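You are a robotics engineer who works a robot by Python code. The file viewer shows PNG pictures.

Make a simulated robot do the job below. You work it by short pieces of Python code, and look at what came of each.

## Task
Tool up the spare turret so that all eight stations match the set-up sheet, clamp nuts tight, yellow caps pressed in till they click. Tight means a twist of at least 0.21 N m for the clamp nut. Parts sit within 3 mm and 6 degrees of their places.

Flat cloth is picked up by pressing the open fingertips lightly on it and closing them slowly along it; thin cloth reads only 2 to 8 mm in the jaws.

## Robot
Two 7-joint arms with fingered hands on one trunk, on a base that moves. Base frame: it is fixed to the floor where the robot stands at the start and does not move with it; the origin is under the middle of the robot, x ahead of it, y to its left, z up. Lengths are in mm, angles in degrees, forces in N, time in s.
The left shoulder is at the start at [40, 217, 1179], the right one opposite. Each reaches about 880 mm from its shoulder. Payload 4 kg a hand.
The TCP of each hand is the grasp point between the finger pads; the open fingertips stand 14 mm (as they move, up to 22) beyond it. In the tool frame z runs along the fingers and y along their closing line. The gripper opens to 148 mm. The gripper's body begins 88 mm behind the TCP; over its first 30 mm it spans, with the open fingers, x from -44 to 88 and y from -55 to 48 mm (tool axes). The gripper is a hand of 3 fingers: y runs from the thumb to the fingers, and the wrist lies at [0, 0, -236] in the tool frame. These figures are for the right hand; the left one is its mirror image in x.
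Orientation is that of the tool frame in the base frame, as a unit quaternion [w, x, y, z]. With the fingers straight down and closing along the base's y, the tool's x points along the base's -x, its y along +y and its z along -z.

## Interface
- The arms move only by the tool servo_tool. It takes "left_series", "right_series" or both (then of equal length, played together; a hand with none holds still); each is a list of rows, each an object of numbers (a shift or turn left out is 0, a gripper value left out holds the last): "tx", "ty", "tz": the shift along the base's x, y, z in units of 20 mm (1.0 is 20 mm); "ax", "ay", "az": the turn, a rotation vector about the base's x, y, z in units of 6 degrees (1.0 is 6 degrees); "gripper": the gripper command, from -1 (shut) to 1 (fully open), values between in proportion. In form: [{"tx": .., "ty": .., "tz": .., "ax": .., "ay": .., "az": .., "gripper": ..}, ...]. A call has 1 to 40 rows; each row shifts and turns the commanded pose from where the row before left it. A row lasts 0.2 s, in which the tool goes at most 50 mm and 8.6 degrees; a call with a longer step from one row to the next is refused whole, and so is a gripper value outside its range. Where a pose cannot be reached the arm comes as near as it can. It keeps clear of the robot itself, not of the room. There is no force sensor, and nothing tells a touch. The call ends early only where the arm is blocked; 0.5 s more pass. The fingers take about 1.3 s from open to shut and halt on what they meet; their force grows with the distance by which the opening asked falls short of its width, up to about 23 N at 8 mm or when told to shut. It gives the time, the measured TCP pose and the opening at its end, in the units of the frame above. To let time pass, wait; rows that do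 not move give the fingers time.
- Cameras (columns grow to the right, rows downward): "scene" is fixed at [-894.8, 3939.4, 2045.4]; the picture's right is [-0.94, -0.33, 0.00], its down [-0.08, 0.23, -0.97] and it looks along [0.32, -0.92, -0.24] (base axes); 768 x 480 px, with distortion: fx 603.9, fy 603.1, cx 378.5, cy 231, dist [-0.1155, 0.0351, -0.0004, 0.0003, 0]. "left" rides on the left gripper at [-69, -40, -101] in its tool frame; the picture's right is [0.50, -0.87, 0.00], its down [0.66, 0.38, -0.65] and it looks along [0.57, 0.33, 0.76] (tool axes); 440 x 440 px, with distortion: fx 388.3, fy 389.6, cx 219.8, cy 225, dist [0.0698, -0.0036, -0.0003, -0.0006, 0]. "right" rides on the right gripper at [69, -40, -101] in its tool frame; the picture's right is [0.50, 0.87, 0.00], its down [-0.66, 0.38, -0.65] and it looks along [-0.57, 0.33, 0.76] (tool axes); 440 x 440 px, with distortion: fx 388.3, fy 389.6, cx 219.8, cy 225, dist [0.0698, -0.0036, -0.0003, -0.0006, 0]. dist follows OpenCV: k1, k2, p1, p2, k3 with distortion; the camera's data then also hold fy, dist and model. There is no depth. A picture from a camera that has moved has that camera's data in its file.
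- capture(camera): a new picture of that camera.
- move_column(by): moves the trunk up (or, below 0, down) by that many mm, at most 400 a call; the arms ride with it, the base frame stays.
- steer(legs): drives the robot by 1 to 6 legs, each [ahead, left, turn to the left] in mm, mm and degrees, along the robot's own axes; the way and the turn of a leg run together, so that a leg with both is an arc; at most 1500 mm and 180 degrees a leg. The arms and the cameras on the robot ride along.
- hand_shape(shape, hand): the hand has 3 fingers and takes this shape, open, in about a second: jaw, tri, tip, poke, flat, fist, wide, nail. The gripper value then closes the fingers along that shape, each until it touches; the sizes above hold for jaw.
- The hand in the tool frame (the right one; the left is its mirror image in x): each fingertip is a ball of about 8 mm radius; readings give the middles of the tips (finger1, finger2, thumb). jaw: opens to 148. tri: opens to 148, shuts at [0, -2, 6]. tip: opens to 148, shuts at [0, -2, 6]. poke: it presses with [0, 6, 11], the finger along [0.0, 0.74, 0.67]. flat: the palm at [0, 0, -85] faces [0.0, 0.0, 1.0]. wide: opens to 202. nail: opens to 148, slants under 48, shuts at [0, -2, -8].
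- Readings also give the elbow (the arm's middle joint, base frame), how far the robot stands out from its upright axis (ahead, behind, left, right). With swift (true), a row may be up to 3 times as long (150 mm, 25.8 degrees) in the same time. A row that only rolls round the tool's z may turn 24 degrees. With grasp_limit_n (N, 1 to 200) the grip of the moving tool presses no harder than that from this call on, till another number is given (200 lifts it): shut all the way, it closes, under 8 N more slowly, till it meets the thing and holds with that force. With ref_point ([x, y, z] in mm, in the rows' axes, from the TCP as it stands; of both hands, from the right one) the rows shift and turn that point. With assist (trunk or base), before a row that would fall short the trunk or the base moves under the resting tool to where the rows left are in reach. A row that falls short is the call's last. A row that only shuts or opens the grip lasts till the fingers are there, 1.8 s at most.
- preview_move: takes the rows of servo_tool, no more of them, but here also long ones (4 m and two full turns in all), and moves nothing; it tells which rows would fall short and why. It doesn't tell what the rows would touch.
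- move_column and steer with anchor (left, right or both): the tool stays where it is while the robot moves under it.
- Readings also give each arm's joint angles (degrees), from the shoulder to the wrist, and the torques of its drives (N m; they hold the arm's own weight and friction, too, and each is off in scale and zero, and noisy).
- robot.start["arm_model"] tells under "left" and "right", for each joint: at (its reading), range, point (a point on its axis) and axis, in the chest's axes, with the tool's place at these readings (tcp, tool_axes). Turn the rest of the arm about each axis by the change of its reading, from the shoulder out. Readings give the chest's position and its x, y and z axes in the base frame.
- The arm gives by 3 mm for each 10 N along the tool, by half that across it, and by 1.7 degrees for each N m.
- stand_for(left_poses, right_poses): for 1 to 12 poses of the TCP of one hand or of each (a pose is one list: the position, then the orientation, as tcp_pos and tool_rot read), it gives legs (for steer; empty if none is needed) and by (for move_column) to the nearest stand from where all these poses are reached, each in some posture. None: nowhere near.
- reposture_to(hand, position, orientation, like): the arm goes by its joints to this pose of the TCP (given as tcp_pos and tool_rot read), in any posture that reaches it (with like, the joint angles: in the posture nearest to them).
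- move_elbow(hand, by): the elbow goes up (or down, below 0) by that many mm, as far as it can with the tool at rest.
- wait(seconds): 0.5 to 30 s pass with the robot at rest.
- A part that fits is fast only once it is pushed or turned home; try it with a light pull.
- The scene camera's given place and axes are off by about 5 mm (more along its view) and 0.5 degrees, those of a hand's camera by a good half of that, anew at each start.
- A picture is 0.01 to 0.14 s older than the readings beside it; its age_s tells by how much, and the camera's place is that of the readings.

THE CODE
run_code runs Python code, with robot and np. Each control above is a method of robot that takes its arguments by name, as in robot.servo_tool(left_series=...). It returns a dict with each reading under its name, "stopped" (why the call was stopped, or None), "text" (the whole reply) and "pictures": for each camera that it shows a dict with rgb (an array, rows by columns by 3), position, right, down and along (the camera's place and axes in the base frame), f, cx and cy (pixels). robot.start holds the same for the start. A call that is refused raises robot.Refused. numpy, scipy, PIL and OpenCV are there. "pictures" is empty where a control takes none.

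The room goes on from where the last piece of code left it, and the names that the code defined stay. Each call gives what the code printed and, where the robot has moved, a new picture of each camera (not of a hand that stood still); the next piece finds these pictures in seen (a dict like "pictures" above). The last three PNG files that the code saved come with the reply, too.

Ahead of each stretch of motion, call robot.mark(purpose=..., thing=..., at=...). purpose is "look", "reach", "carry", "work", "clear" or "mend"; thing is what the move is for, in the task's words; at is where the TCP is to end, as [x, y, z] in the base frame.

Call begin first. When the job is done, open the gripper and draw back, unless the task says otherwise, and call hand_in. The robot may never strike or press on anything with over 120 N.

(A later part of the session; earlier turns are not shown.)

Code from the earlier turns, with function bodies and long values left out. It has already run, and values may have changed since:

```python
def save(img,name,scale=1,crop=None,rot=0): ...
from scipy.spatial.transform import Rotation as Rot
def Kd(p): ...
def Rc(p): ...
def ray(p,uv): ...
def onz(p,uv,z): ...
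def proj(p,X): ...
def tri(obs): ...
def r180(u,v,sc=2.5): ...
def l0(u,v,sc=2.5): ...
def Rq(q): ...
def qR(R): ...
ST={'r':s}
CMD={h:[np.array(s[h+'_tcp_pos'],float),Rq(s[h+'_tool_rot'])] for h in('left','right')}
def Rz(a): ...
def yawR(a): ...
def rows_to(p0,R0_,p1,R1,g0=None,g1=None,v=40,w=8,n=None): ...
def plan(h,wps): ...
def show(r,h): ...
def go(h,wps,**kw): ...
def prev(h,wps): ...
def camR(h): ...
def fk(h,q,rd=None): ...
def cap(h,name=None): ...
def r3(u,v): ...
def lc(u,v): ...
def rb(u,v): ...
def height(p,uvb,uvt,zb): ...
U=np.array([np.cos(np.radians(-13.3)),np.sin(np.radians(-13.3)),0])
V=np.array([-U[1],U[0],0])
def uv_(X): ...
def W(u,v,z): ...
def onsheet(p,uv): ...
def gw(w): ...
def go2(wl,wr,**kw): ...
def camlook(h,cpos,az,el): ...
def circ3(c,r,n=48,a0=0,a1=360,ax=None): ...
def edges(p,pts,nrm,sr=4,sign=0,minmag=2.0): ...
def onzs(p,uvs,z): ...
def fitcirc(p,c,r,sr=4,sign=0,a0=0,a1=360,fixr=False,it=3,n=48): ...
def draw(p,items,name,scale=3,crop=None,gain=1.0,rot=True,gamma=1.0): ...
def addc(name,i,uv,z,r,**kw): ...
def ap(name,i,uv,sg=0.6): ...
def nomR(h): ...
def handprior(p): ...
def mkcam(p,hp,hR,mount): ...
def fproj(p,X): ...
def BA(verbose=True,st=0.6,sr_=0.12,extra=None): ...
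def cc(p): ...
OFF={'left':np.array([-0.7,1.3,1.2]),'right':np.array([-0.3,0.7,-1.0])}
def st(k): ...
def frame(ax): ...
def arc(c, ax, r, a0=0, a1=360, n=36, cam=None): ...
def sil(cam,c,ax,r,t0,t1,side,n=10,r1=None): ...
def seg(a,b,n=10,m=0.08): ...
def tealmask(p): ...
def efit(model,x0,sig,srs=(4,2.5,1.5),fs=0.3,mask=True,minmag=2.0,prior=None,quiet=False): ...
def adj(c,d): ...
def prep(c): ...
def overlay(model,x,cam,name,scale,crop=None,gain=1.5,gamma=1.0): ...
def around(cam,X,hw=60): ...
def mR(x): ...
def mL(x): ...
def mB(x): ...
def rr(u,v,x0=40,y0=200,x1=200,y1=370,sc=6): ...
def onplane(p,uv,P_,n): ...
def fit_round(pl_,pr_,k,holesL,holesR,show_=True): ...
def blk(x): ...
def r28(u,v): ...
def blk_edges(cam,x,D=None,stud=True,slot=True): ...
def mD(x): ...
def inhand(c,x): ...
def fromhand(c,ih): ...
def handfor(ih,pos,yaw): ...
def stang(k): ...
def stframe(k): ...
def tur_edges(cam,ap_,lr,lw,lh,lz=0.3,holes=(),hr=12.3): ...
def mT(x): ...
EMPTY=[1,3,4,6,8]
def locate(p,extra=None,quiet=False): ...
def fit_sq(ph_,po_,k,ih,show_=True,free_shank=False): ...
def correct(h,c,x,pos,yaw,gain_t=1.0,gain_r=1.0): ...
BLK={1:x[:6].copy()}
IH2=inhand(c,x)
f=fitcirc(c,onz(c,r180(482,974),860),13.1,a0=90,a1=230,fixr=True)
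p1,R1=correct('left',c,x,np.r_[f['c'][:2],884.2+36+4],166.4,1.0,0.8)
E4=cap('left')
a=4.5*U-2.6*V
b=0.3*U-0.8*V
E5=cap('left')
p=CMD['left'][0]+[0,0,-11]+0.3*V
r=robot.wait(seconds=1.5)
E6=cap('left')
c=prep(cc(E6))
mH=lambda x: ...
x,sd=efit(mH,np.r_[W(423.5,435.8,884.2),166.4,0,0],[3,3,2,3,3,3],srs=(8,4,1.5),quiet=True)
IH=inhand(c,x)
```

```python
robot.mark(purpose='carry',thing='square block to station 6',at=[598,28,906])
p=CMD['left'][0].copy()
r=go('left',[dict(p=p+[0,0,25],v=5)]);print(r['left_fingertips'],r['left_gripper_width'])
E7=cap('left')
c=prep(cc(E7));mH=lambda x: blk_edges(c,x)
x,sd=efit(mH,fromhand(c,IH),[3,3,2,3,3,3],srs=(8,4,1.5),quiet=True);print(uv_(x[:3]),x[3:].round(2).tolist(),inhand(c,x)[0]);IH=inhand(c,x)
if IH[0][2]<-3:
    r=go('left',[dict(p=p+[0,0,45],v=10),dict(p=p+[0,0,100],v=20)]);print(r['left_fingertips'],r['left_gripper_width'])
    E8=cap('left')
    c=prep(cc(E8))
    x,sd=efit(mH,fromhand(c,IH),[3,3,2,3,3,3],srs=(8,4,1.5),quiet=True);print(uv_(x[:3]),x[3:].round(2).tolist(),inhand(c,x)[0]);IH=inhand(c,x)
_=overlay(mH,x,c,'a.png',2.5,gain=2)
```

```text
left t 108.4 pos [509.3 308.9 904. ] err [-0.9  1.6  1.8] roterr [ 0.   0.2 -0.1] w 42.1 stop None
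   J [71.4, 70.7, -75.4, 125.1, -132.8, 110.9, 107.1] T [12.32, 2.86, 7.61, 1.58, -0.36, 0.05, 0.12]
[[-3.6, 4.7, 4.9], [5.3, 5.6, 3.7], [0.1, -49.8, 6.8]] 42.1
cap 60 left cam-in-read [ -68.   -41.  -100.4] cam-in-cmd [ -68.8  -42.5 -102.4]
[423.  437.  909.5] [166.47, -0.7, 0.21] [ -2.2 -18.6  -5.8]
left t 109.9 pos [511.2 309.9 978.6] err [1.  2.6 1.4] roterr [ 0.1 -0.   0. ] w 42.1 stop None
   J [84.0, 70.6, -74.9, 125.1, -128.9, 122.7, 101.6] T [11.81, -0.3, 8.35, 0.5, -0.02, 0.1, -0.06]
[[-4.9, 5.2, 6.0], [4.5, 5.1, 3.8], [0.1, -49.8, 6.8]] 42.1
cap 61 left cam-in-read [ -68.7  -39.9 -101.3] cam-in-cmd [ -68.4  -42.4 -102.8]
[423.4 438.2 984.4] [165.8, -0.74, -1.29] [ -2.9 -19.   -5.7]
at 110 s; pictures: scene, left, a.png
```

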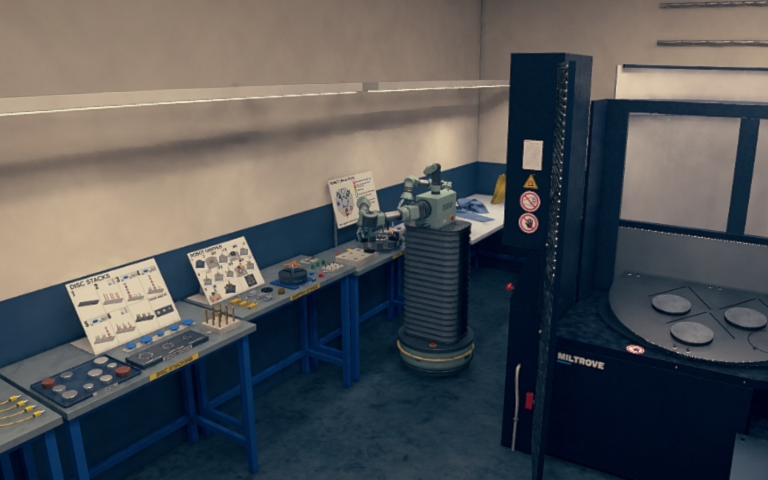

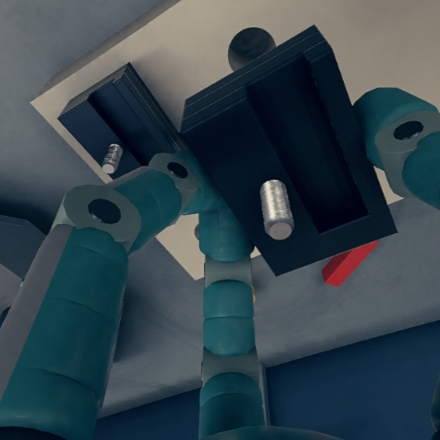

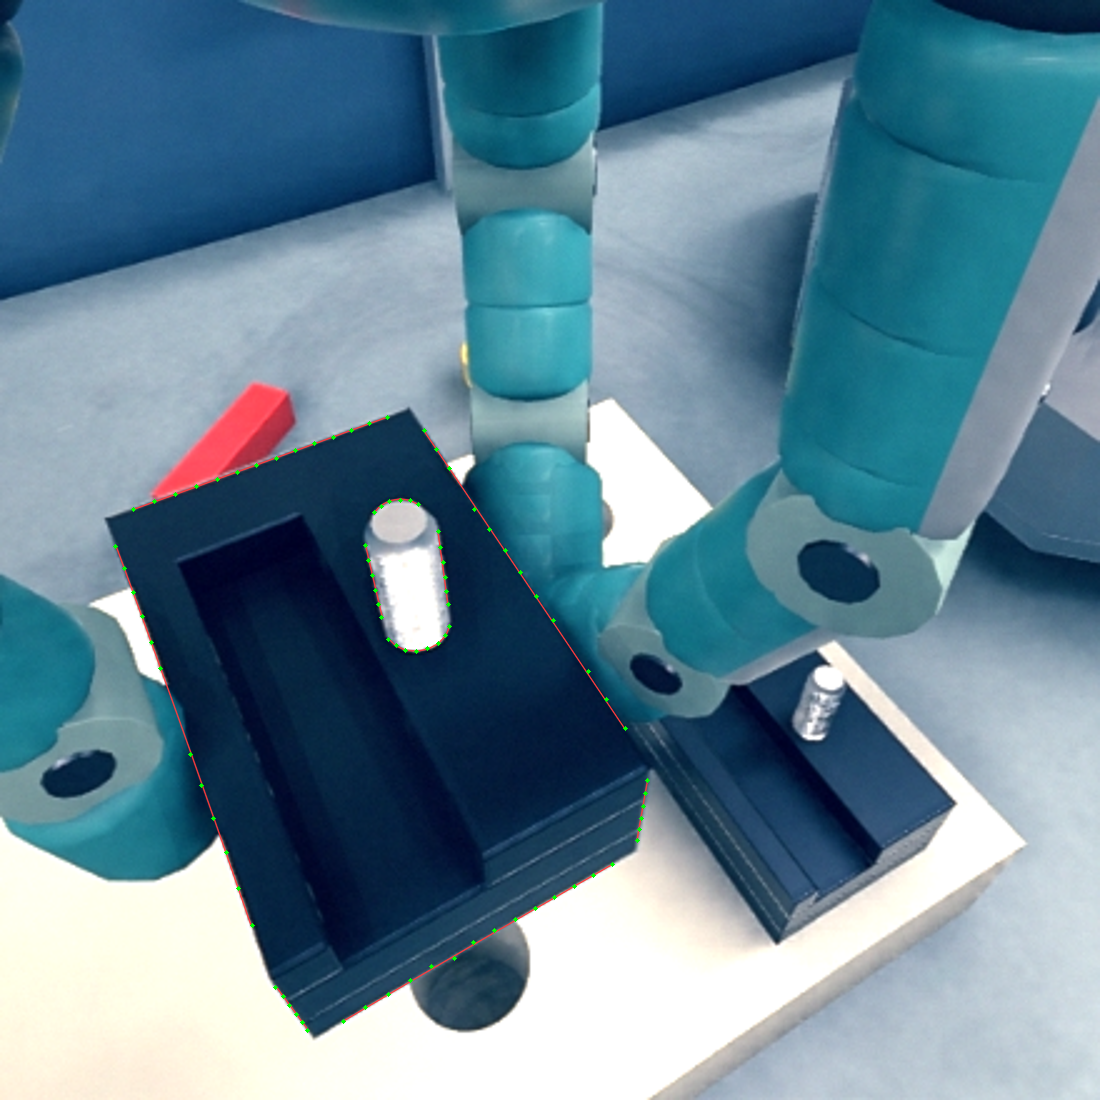

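```python
ph,Rh=handfor(IH,st(6)+[0,0,24.4+35.5+12],stang(6));print(uv_(ph))
R_0=CMD['left'][1];rv=(Rh*R_0.inv()).as_rotvec();print(np.degrees(rv))
Rm=Rot.from_rotvec(rv*0.25)*R_0
w=[dict(p=W(462,356,992),R=Rm),dict(p=ph+[0,0,38]-OFF['left'],R=Rh),dict(p=ph-OFF['left'],v=13)]
_=prev('left',w)
if 'every row' in _['text']:
    r=go('left',w);print(r['left_fingertips'])
    E9=cap('left');E9r=cap('right')
    x,d,ch=fit_sq(E9,E9r,6,IH);print(inhand(ch,x)[0])
```

```text
[574.2 166.  954.3]
[   2.    -0.5 -134.4]
21 every row is in reach
left fingertips at the last pose, as now bent (base frame): [[600.0, 35.0, 948.0], [591.0, 30.0, 950.0], [624.0, -13.0, 949.0]]
left t 115.1 pos [598.9  29.4 954.6] err [1.3 2.  2.1] roterr [-0.  -0.1  0.2] w 41.2 stop None
   J [94.9, 24.3, -94.9, 93.2, -120.7, 104.8, -8.8] T [20.15, 0.1, 8.58, -0.32, -0.21, -0.38, 0.03]
[[-5.6, 4.5, 6.5], [4.1, 4.3, 2.7], [0.1, -49.8, 6.8]]
cap 62 left cam-in-read [-67.9 -39.4 -99.9] cam-in-cmd [ -70.1  -38.  -102.1]
cap 63 right cam-in-read [ 70.1 -38.8 -99.3] cam-in-cmd [ 69.6 -39.4 -99.1]
locate left [-0.95, -1.01, 0.76, 0.01, 0.12, 0.13] sd [0.1, 0.14, 0.17] n 132 hand-cmd [-0.2  1.   2.3]
locate right [0.07, -0.07, -0.1, -0.02, 0.01, -0.01] sd [0.24, 0.17, 0.26] n 318 hand-cmd [-0.1  0.1 -1.5]
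block [610.93, 14.59, 960.56, 30.32, -1.67, 1.79, 0.29, -0.21, 37.54] sd [0.05, 0.03, 0.08, 0.08, 0.12, 0.16, 0.51, 0.27, 0.4]
tip-hole [ 0.  -2.1 10.3] top-hole [ 1.6 -0.3 72.2] yaw err -1.08
[ -4.2 -19.   -5.5]
at 115 s; pictures: scene, left, a.png, b.png
```

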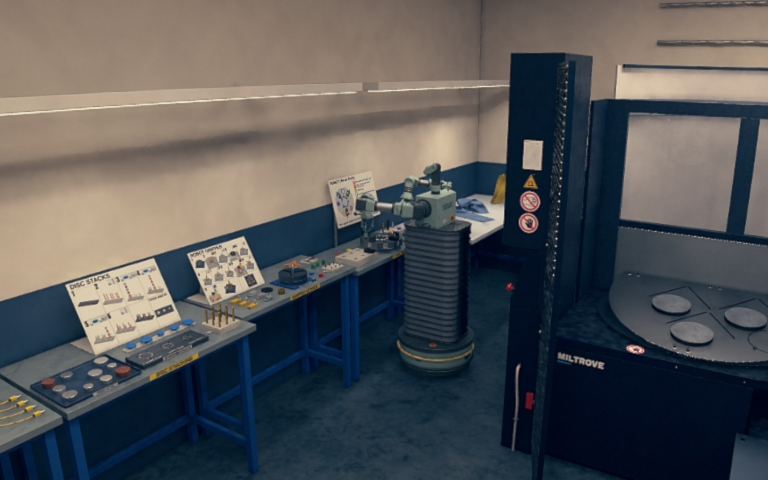

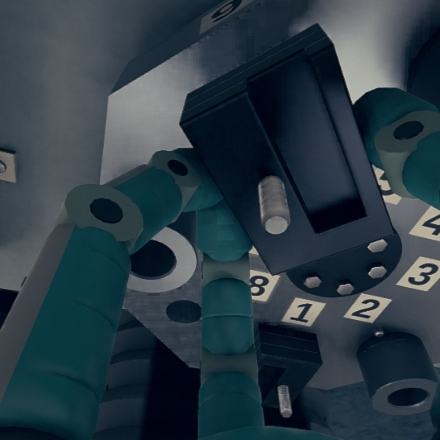

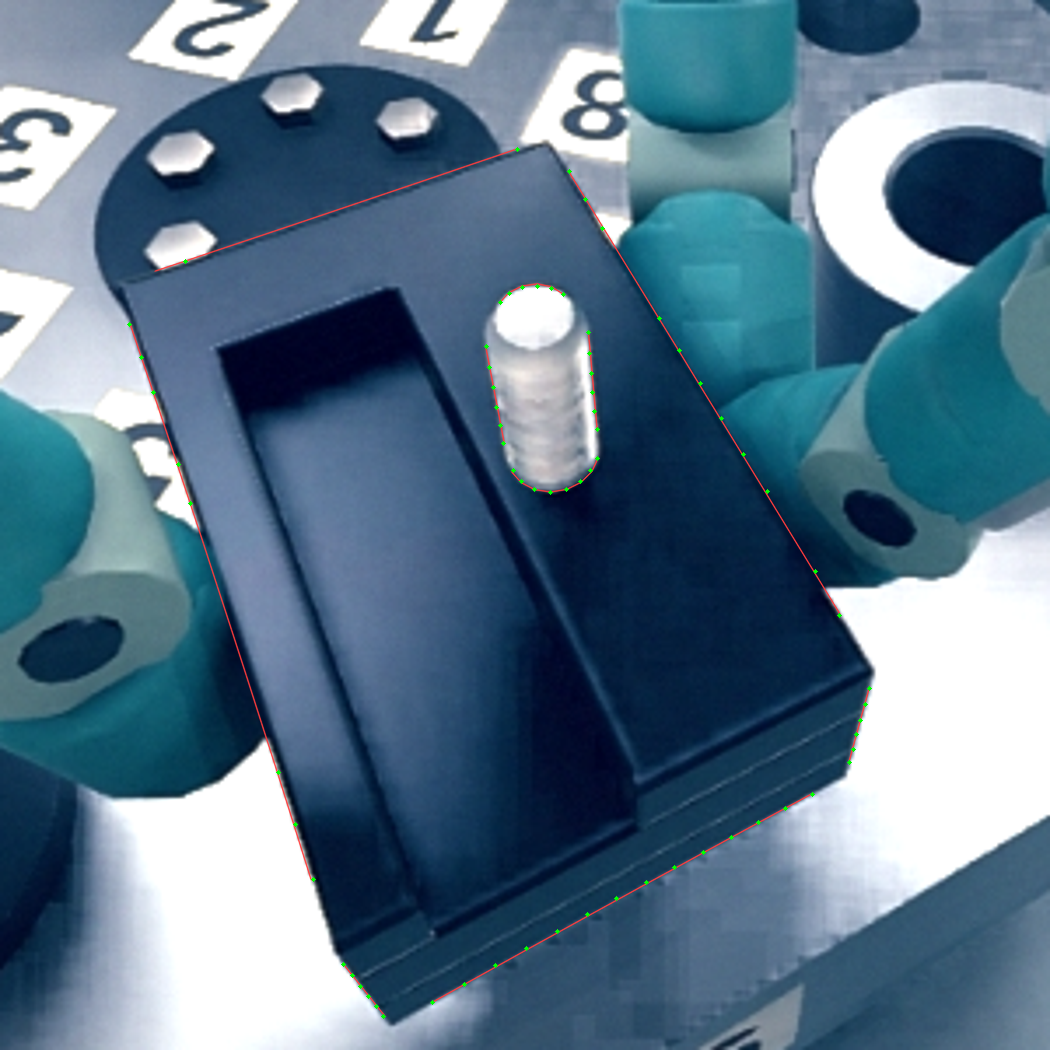

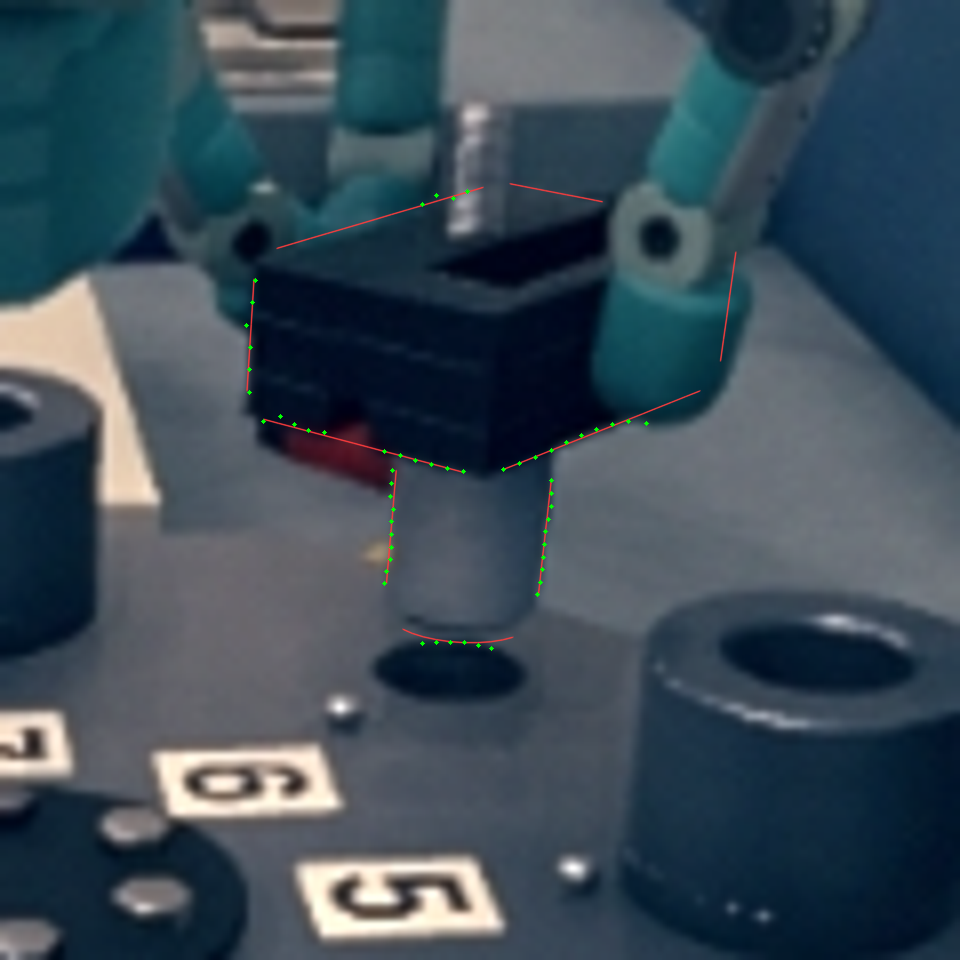

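```python
p1,R1=correct('left',ch,x,st(6)+[0,0,24.4+35.5+3],stang(6),1.0,0.9)
r=go('left',[dict(p=p1,R=R1,n=3)]);print(r['left_fingertips'])
E10=cap('left');E10r=cap('right')
x,d,ch=fit_sq(E10,E10r,6,inhand(ch,x));print(inhand(ch,x)[0])
```

```text
correction [-1.7  0.2 -9.3] [ 1.5 -1.6  1. ]
left t 116.2 pos [597.3  29.5 945. ] err [1.4 1.9 1.9] roterr [0.  0.1 0. ] w 41.2 stop None
   J [94.5, 23.6, -96.2, 94.4, -122.7, 104.9, -6.2] T [20.43, -1.03, 10.03, 0.6, -0.31, -0.37, 0.09]
[[-5.6, 4.5, 6.5], [4.1, 4.3, 2.7], [0.1, -49.8, 6.8]]
cap 64 left cam-in-read [ -67.9  -38.  -102.5] cam-in-cmd [ -70.4  -37.3 -104.1]
cap 65 right cam-in-read [ 69.9 -38.9 -99.4] cam-in-cmd [ 69.7 -39.4 -99.1]
locate left [-0.79, -0.4, -0.33, 0.07, 0.04, 0.1] sd [0.1, 0.13, 0.16] n 132 hand-cmd [-0.4  2.   2.2]
locate right [0.03, -0.06, -0.11, -0.04, 0.06, -0.01] sd [0.24, 0.17, 0.26] n 312 hand-cmd [-0.2  0.  -1.5]
block [609.12, 15.85, 951.05, 31.0, -0.02, 0.43, -0.29, -0.24, 38.49] sd [0.04, 0.03, 0.07, 0.09, 0.12, 0.14, 0.5, 0.27, 0.33]
tip-hole [-0.8  0.6 -0.2] top-hole [-0.2  1.  62.7] yaw err -0.4
[ -4.2 -18.9  -5.4]
at 116 s; pictures: scene, left, a.png, b.png
```

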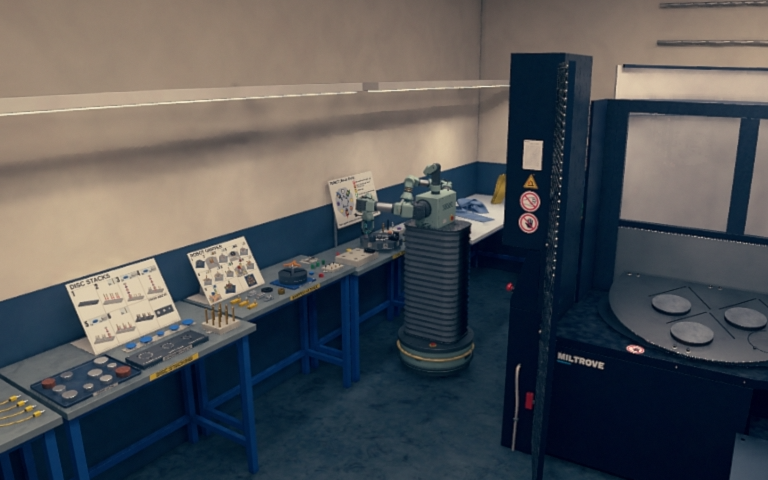

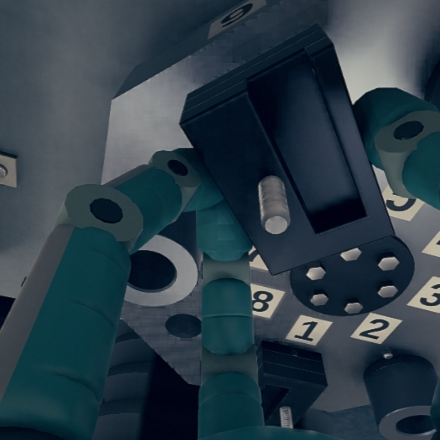

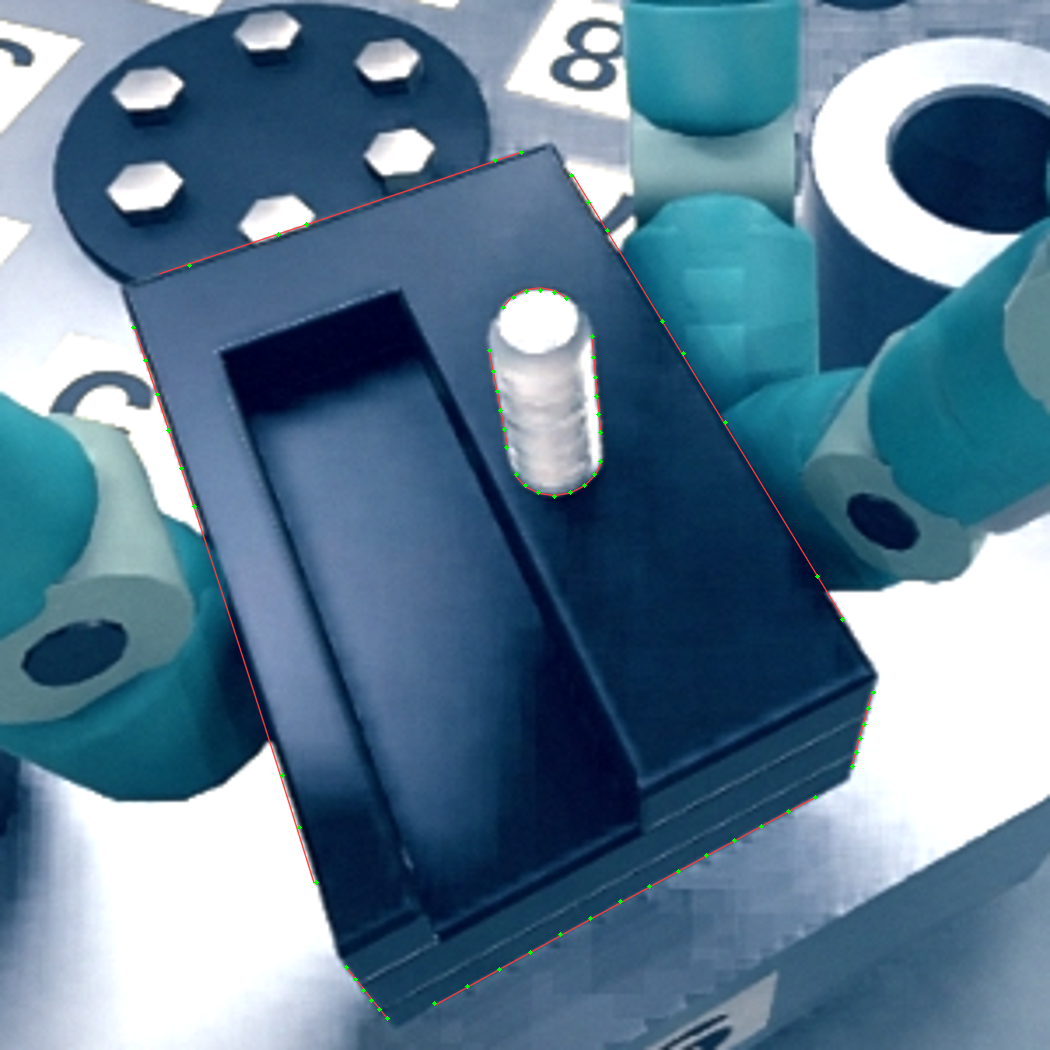

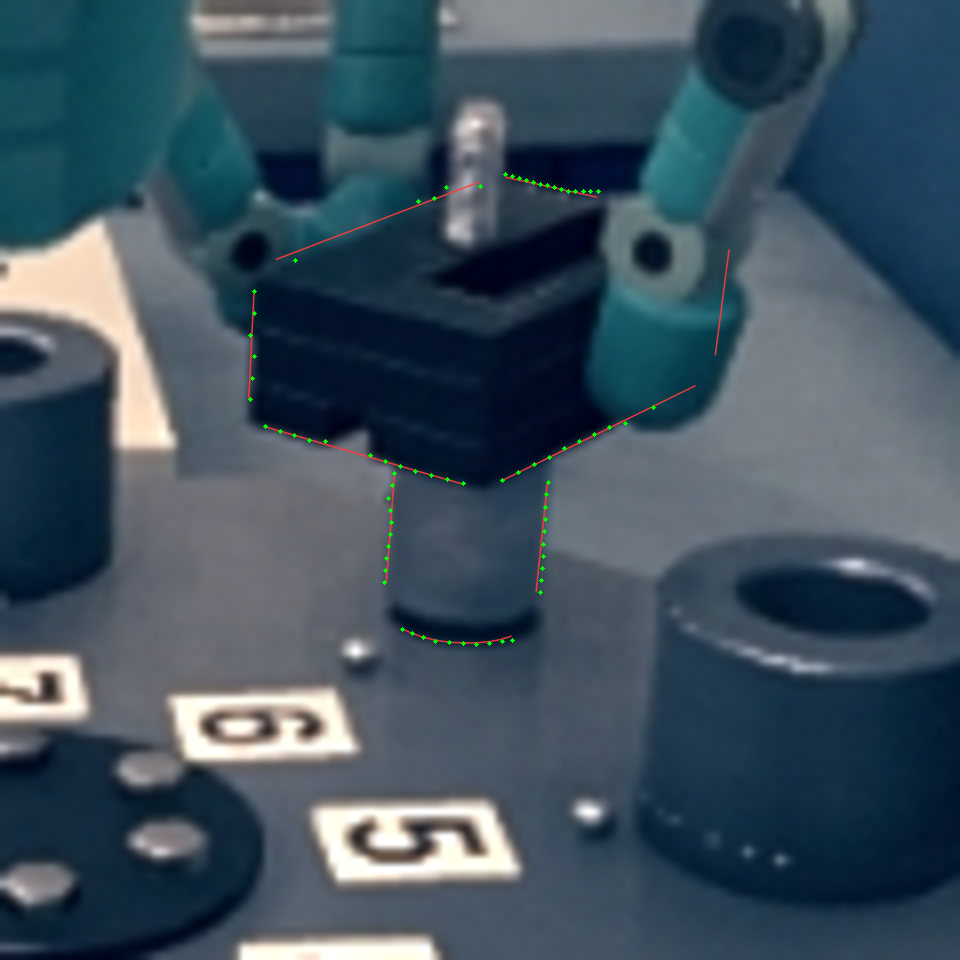

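```python
p=CMD['left'][0]+[0.5,-0.8,0]
r=go('left',[dict(p=p+[0,0,-1],R=Rz(0.4)*CMD['left'][1],n=1),dict(p=p+[0,0,-10],v=3),dict(p=p+[0,0,-29],v=6.5)]);print(r['left_fingertips'])
E11=cap('left');E11r=cap('right')
x,d,ch=fit_sq(E11,E11r,6,inhand(ch,x),show_=False);print(inhand(ch,x)[0])
if abs(x[2]-st(6)[2]-33.7)<2 and abs(x[3]-(stang(6)-360))<1.2:
    r=go('left',[dict(p=CMD['left'][0]+[0,0,-(x[2]-st(6)[2]-24.1)-1.2],v=3)])
    E12=cap('left');E12r=cap('right')
    x,d,ch=fit_sq(E12,E12r,6,inhand(ch,x));print(inhand(ch,x)[0])
```

```text
left t 118.0 pos [597.4  27.5 916.3] err [1.  0.7 2.2] roterr [-0.1  0.2  0.2] w 41.1 stop None
   J [91.4, 23.3, -96.9, 93.8, -124.4, 102.3, -4.4] T [19.95, -2.18, 9.18, 0.4, -0.27, -0.77, 0.07]
[[-5.6, 4.5, 6.5], [2.5, 5.1, 3.0], [0.1, -49.8, 6.8]]
cap 66 left cam-in-read [ -69.   -38.7 -100.7] cam-in-cmd [ -71.   -38.4 -102.5]
cap 67 right cam-in-read [ 70.1 -38.9 -99.2] cam-in-cmd [ 69.3 -39.3 -99. ]
locate left [-1.17, 0.08, 0.03, 0.03, 0.02, 0.04] sd [0.09, 0.11, 0.16] n 124 hand-cmd [-0.5  1.4  2. ]
locate right [-0.05, -0.02, -0.07, 0.03, 0.01, 0.0] sd [0.25, 0.17, 0.27] n 304 hand-cmd [-0.1  0.4 -1.5]
block [609.43, 14.53, 921.58, 31.49, 0.15, -0.0, -1.29, 0.01, 37.2] sd [0.05, 0.03, 0.07, 0.08, 0.12, 0.13, 0.84, 0.29, 0.44]
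tip-hole [ -1.   -0.8 -28.4] top-hole [ 0.1 -0.3 33.2] yaw err 0.09
[ -4.  -18.9  -5.1]
left t 119.1 pos [597.3  28.5 906.9] err [0.9 1.7 3.1] roterr [-0.1  0.1  0.2] w 40.6 stop None
   J [90.5, 23.3, -97.1, 93.8, -125.0, 101.5, -3.8] T [18.79, -2.13, 9.33, 0.53, -0.12, -0.69, 0.06]
cap 68 left cam-in-read [ -68.6  -40.1 -101.3] cam-in-cmd [ -70.9  -38.9 -104.1]
cap 69 right cam-in-read [ 70.1 -38.9 -99.2] cam-in-cmd [ 69.4 -39.1 -99.1]
locate left [-1.44, -0.25, 0.44, 0.01, 0.0, -0.01] sd [0.09, 0.09, 0.15] n 118 hand-cmd [-0.6  1.2  3.6]
locate right [0.11, -0.02, -0.04, 0.01, 0.03, 0.01] sd [0.25, 0.17, 0.27] n 301 hand-cmd [-0.1  0.4 -1.3]
block [609.37, 14.56, 912.84, 31.49, -0.05, 0.06, 0.51, 0.04, 33.85] sd [0.04, 0.03, 0.07, 0.08, 0.12, 0.13, 0.66, 0.28, 0.49]
tip-hole [  0.4  -0.1 -33.8] top-hole [ 0.  -0.3 24.5] yaw err 0.09
[ -4.1 -18.7  -5.1]
at 119 s; pictures: scene, left, a.png, b.png
```

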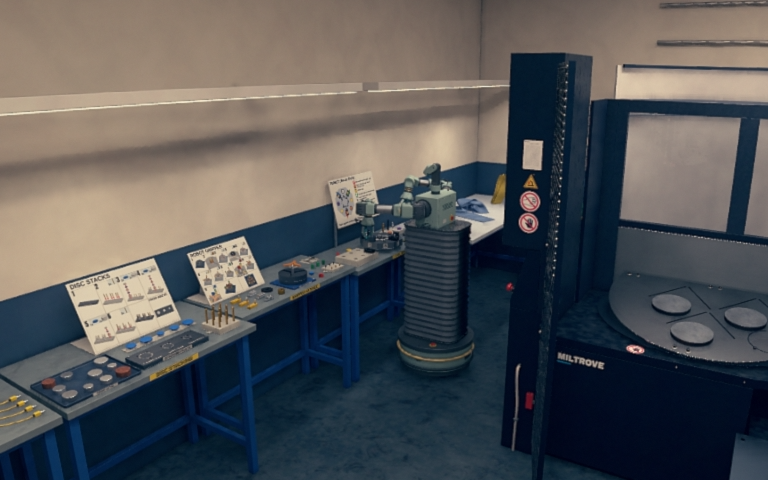

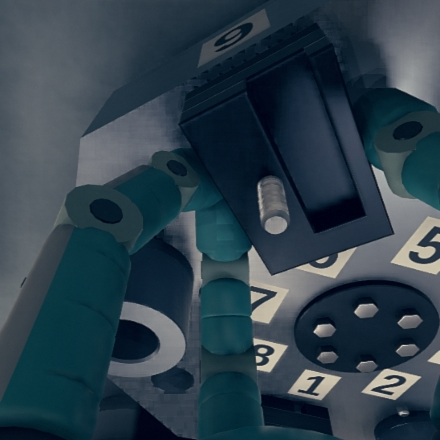

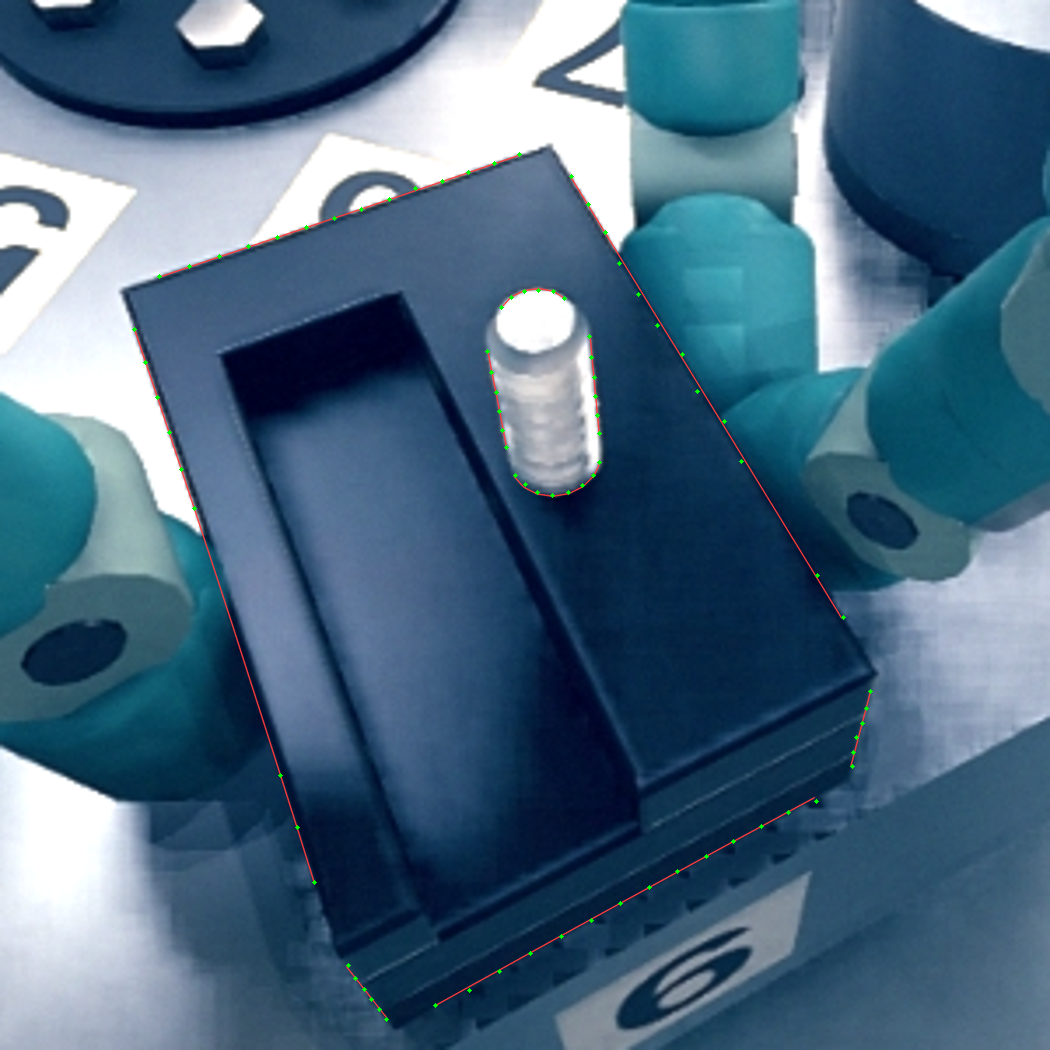

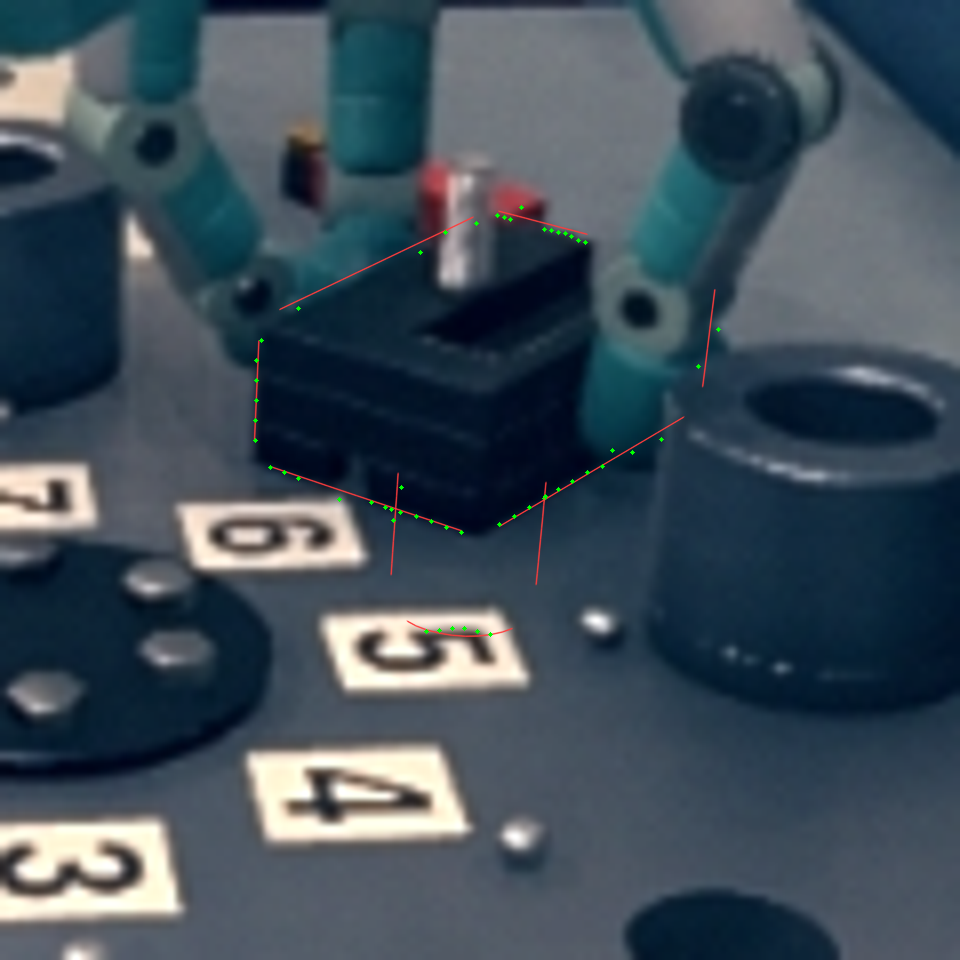

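```python
BLK[6]=x[:6].copy();EMPTY.remove(6)
robot.mark(purpose='clear',thing='square block at station 6',at=[597,26,965])
e6,t6=stframe(6)
r=go('left',[dict(g=gw(90),n=1),dict(n=1),dict(p=CMD['left'][0]-2*t6,n=2),dict(n=2)])
g1=W(425.6,350.9+21.4,879)
robot.mark(purpose='reach',thing='square block for station 4',at=[float(v) for v in g1])
w=[dict(p=CMD['left'][0]+[0,0,50]-2*U,v=25),dict(p=np.r_[g1[:2],958]-OFF['left']-15*V+15*U,R=yawR(-13.6),g=gw(93),v=46),dict(p=np.r_[g1[:2],938]-OFF['left'],n=2)]
_=prev('left',w)
if 'every row' in _['text']:
    r=go('left',w)
    F1=cap('left');F1r=cap('right')
    c=prep(cc(F1));mH=lambda x: blk_edges(c,np.r_[x,0,0])
    x,sd=efit(mH,np.r_[W(422.6,350.9,884.2),166.4],[3,3,.5,2],srs=(7,3,1.5));print(uv_(x[:3]),x[3],'in hand',inhand(c,np.r_[x,0,0])[0])
    _=overlay(mH,x,c,'a.png',2.5,gain=2)
    _=draw(F1r,[],'b.png',2.5,gain=1.5)
```

```text
left t 122.5 pos [596.5  25.9 907.4] err [-1.   0.8  3.6] roterr [-0.1  0.6  0.1] w 90.5 stop None
   J [90.4, 22.9, -97.0, 92.8, -124.5, 101.6, -4.5] T [16.66, -0.88, 6.2, 0.93, -0.62, -0.49, 0.09]
11 every row is in reach
left fingertips at the last pose, as now bent (base frame): [[552.0, 279.0, 932.0], [462.0, 301.0, 932.0], [488.0, 212.0, 932.0]]
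left t 125.7 pos [500.6 264.1 937.7] err [0.2 1.7 1.5] roterr [-0.2  0.3  0.4] w 92.6 stop None
   J [102.2, 64.4, -106.4, 128.4, -119.5, 99.0, -57.3] T [10.4, -3.28, 5.86, 0.21, -0.08, -0.15, 0.1]
cap 70 left cam-in-read [ -66.5  -38.9 -100.4] cam-in-cmd [ -66.9  -36.3 -101.8]
cap 71 right cam-in-read [ 70.6 -39.  -99.9] cam-in-cmd [ 69.5 -38.8 -99.8]
  fit n/med [(9, -0.65, 0.65), (14, 0.01, 0.05), (14, -0.04, 0.08), (14, -0.08, 0.1), (6, 0.12, 0.19), 0, (6, 0.23, 0.23), (5, 0.36, 0.36), (4, -0.88, 0.88), (6, 0.86, 0.86)]
[422.2 352.6 884.7] 166.3500457296413 in hand [  3.  -20.3  52.8]
at 126 s; pictures: scene, left, a.png, b.png
```

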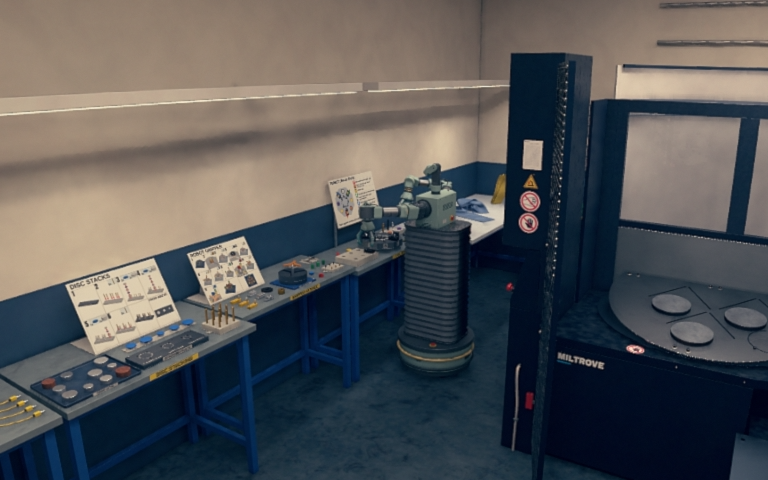

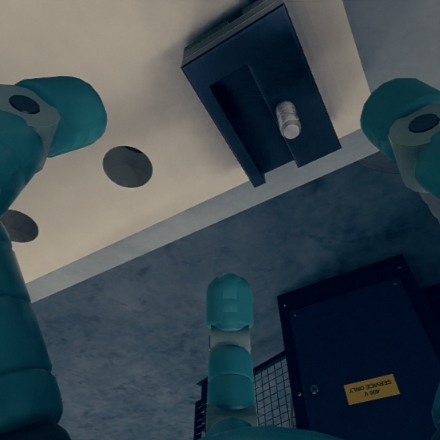

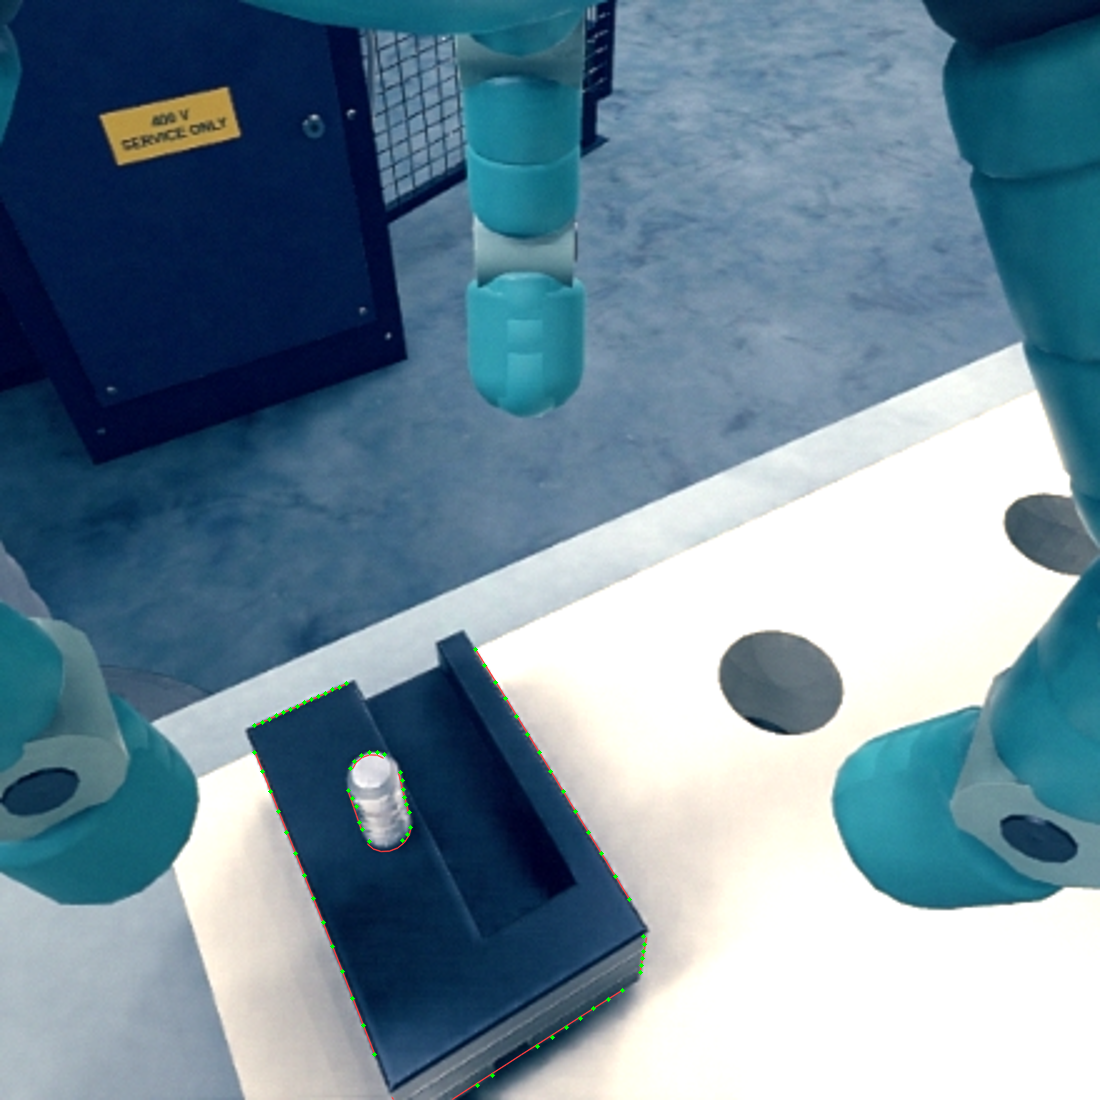

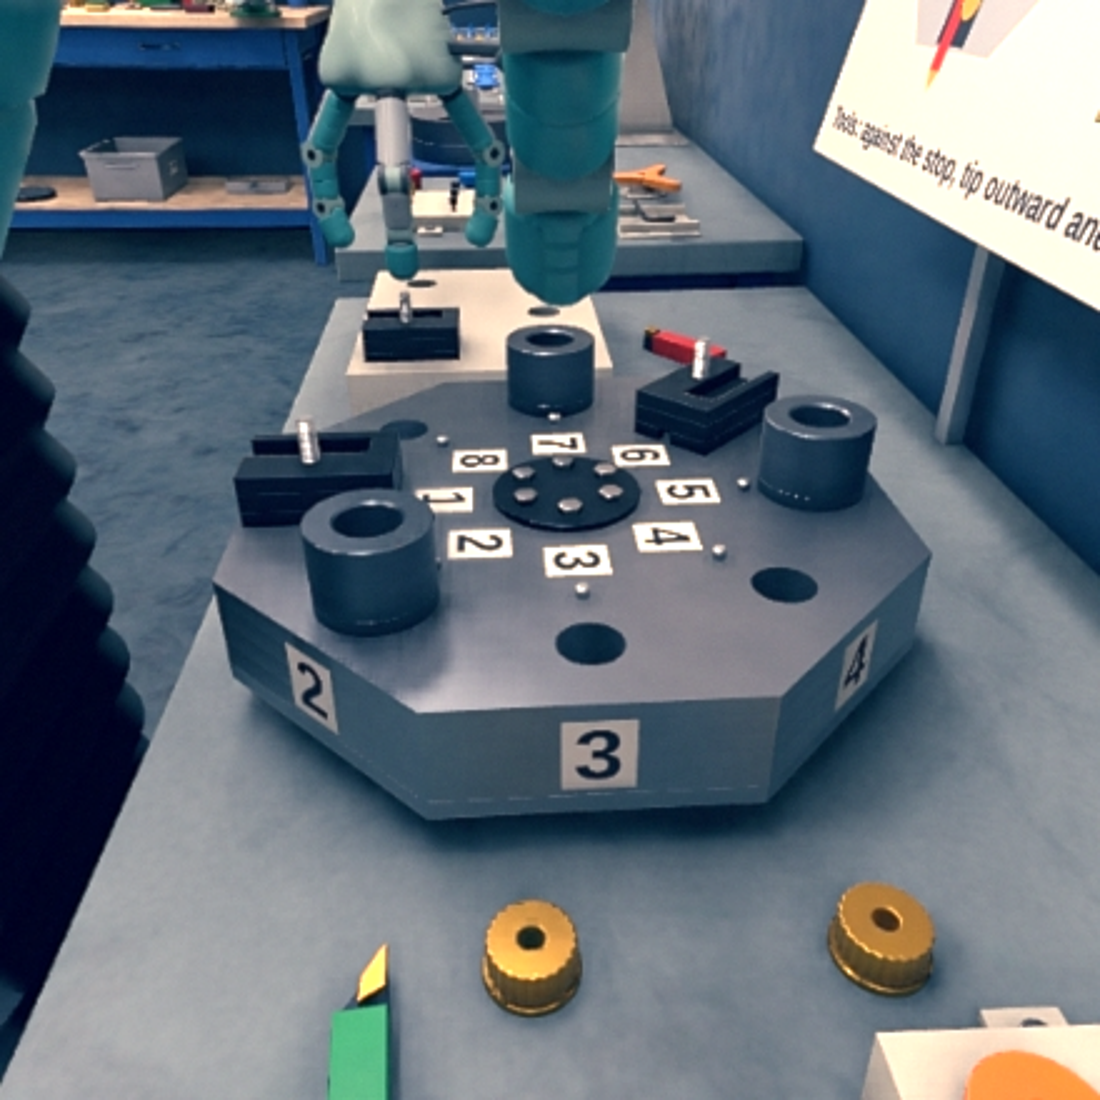

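```python
p=CMD['left'][0]+0.3*V;p[2]=878.5
r=go('left',[dict(p=p,v=15)])
r=go('left',[dict(g=-1)]);print(r['left_fingertips'])
r=robot.wait(seconds=1.2);ST['r']=r;print(r['left_fingertips'],r['left_gripper_width'])
F2=cap('left')
c=prep(cc(F2));mH=lambda x: blk_edges(c,x)
x,sd=efit(mH,np.r_[W(422.2,352.6,884.7),166.4,0,0],[3,3,2,3,3,3],srs=(8,4,1.5),quiet=True);print(uv_(x[:3]),x[3:].round(2).tolist(),inhand(c,x)[0]);IH=inhand(c,x)
robot.mark(purpose='carry',thing='square block to station 4',at=[553,-148,908])
r=go('left',[dict(p=p+[0,0,25],v=5)]);print(r['left_fingertips'],r['left_gripper_width'])
F3=cap('left');c=prep(cc(F3))
x,sd=efit(mH,fromhand(c,IH),[3,3,2,3,3,3],srs=(8,4,1.5),quiet=True);print(uv_(x[:3]),x[3:].round(2).tolist(),inhand(c,x)[0]);IH=inhand(c,x)
if IH[0][2]<-2:
    r=go('left',[dict(p=p+[0,0,45],v=10),dict(p=p+[0,0,100],v=20)]);print(r['left_fingertips'],r['left_gripper_width'])
    F4=cap('left');c=prep(cc(F4))
    x,sd=efit(mH,fromhand(c,IH),[3,3,2,3,3,3],srs=(8,4,1.5),quiet=True);print(uv_(x[:3]),x[3:].round(2).tolist(),inhand(c,x)[0]);IH=inhand(c,x)
_=overlay(mH,x,c,'a.png',2.5,gain=2)
```

```text
left t 127.0 pos [501.9 263.  880.8] err [1.4 0.3 2.3] roterr [-0.2  0.4  0.4] w 92.6 stop None
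   J [93.8, 63.4, -108.3, 127.0, -125.0, 91.9, -53.3] T [10.3, -1.3, 5.98, 1.28, -0.1, -0.25, 0.06]
left t 130.1 pos [499.4 264.9 879.5] err [-1.1  2.2  1. ] roterr [-0.1  0.4  0.4] w 49.1 stop None
   J [93.7, 63.5, -108.3, 127.1, -125.1, 91.9, -53.3] T [11.28, -1.83, 6.63, 1.69, 0.04, -0.48, 0.04]
[[-20.7, 12.1, 5.9], [15.4, 11.3, 7.5], [-0.4, -47.5, 5.1]]
[[-9.3, 7.9, 1.9], [1.3, 7.8, 4.2], [0.1, -45.6, 6.6]] 43.6
cap 72 left cam-in-read [ -66.7  -38.9 -101.7] cam-in-cmd [ -67.3  -36.9 -102.3]
[420.1 352.1 882.9] [164.69, 1.34, -0.53] [  5.3 -20.4  -3.2]
left t 132.8 pos [500.9 264.5 905. ] err [0.4 1.8 1.5] roterr [0.1 0.2 0.2] w 43.6 stop None
   J [97.3, 64.0, -107.1, 127.8, -122.9, 95.5, -55.4] T [12.97, -1.84, 8.81, 1.02, -0.11, -0.15, 0.02]
[[-8.0, 7.3, 0.6], [2.3, 7.0, 5.4], [0.0, -46.2, 5.8]] 43.6
cap 73 left cam-in-read [ -66.9  -38.2 -100.2] cam-in-cmd [ -67.4  -36.4 -101.4]
[423.1 351.5 909.8] [165.77, 0.71, 0.32] [  2.6 -21.9  -5.3]
left t 134.4 pos [502.1 265.5 981.2] err [1.6 2.8 2.7] roterr [-0.2  0.   0.3] w 43.1 stop None
   J [107.0, 64.7, -103.1, 128.1, -116.4, 105.6, -61.2] T [12.68, -4.16, 8.0, -0.58, 0.05, -0.05, 0.05]
[[-7.4, 6.9, 1.6], [3.6, 6.3, 4.7], [0.4, -46.9, 6.2]] 43.1
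cap 74 left cam-in-read [ -66.4  -40.7 -100.6] cam-in-cmd [ -67.5  -36.9 -103.5]
[422.2 351.2 985.5] [166.85, -0.83, -4.2] [  4.1 -22.3  -4.4]
at 134 s; pictures: scene, left, a.png
```

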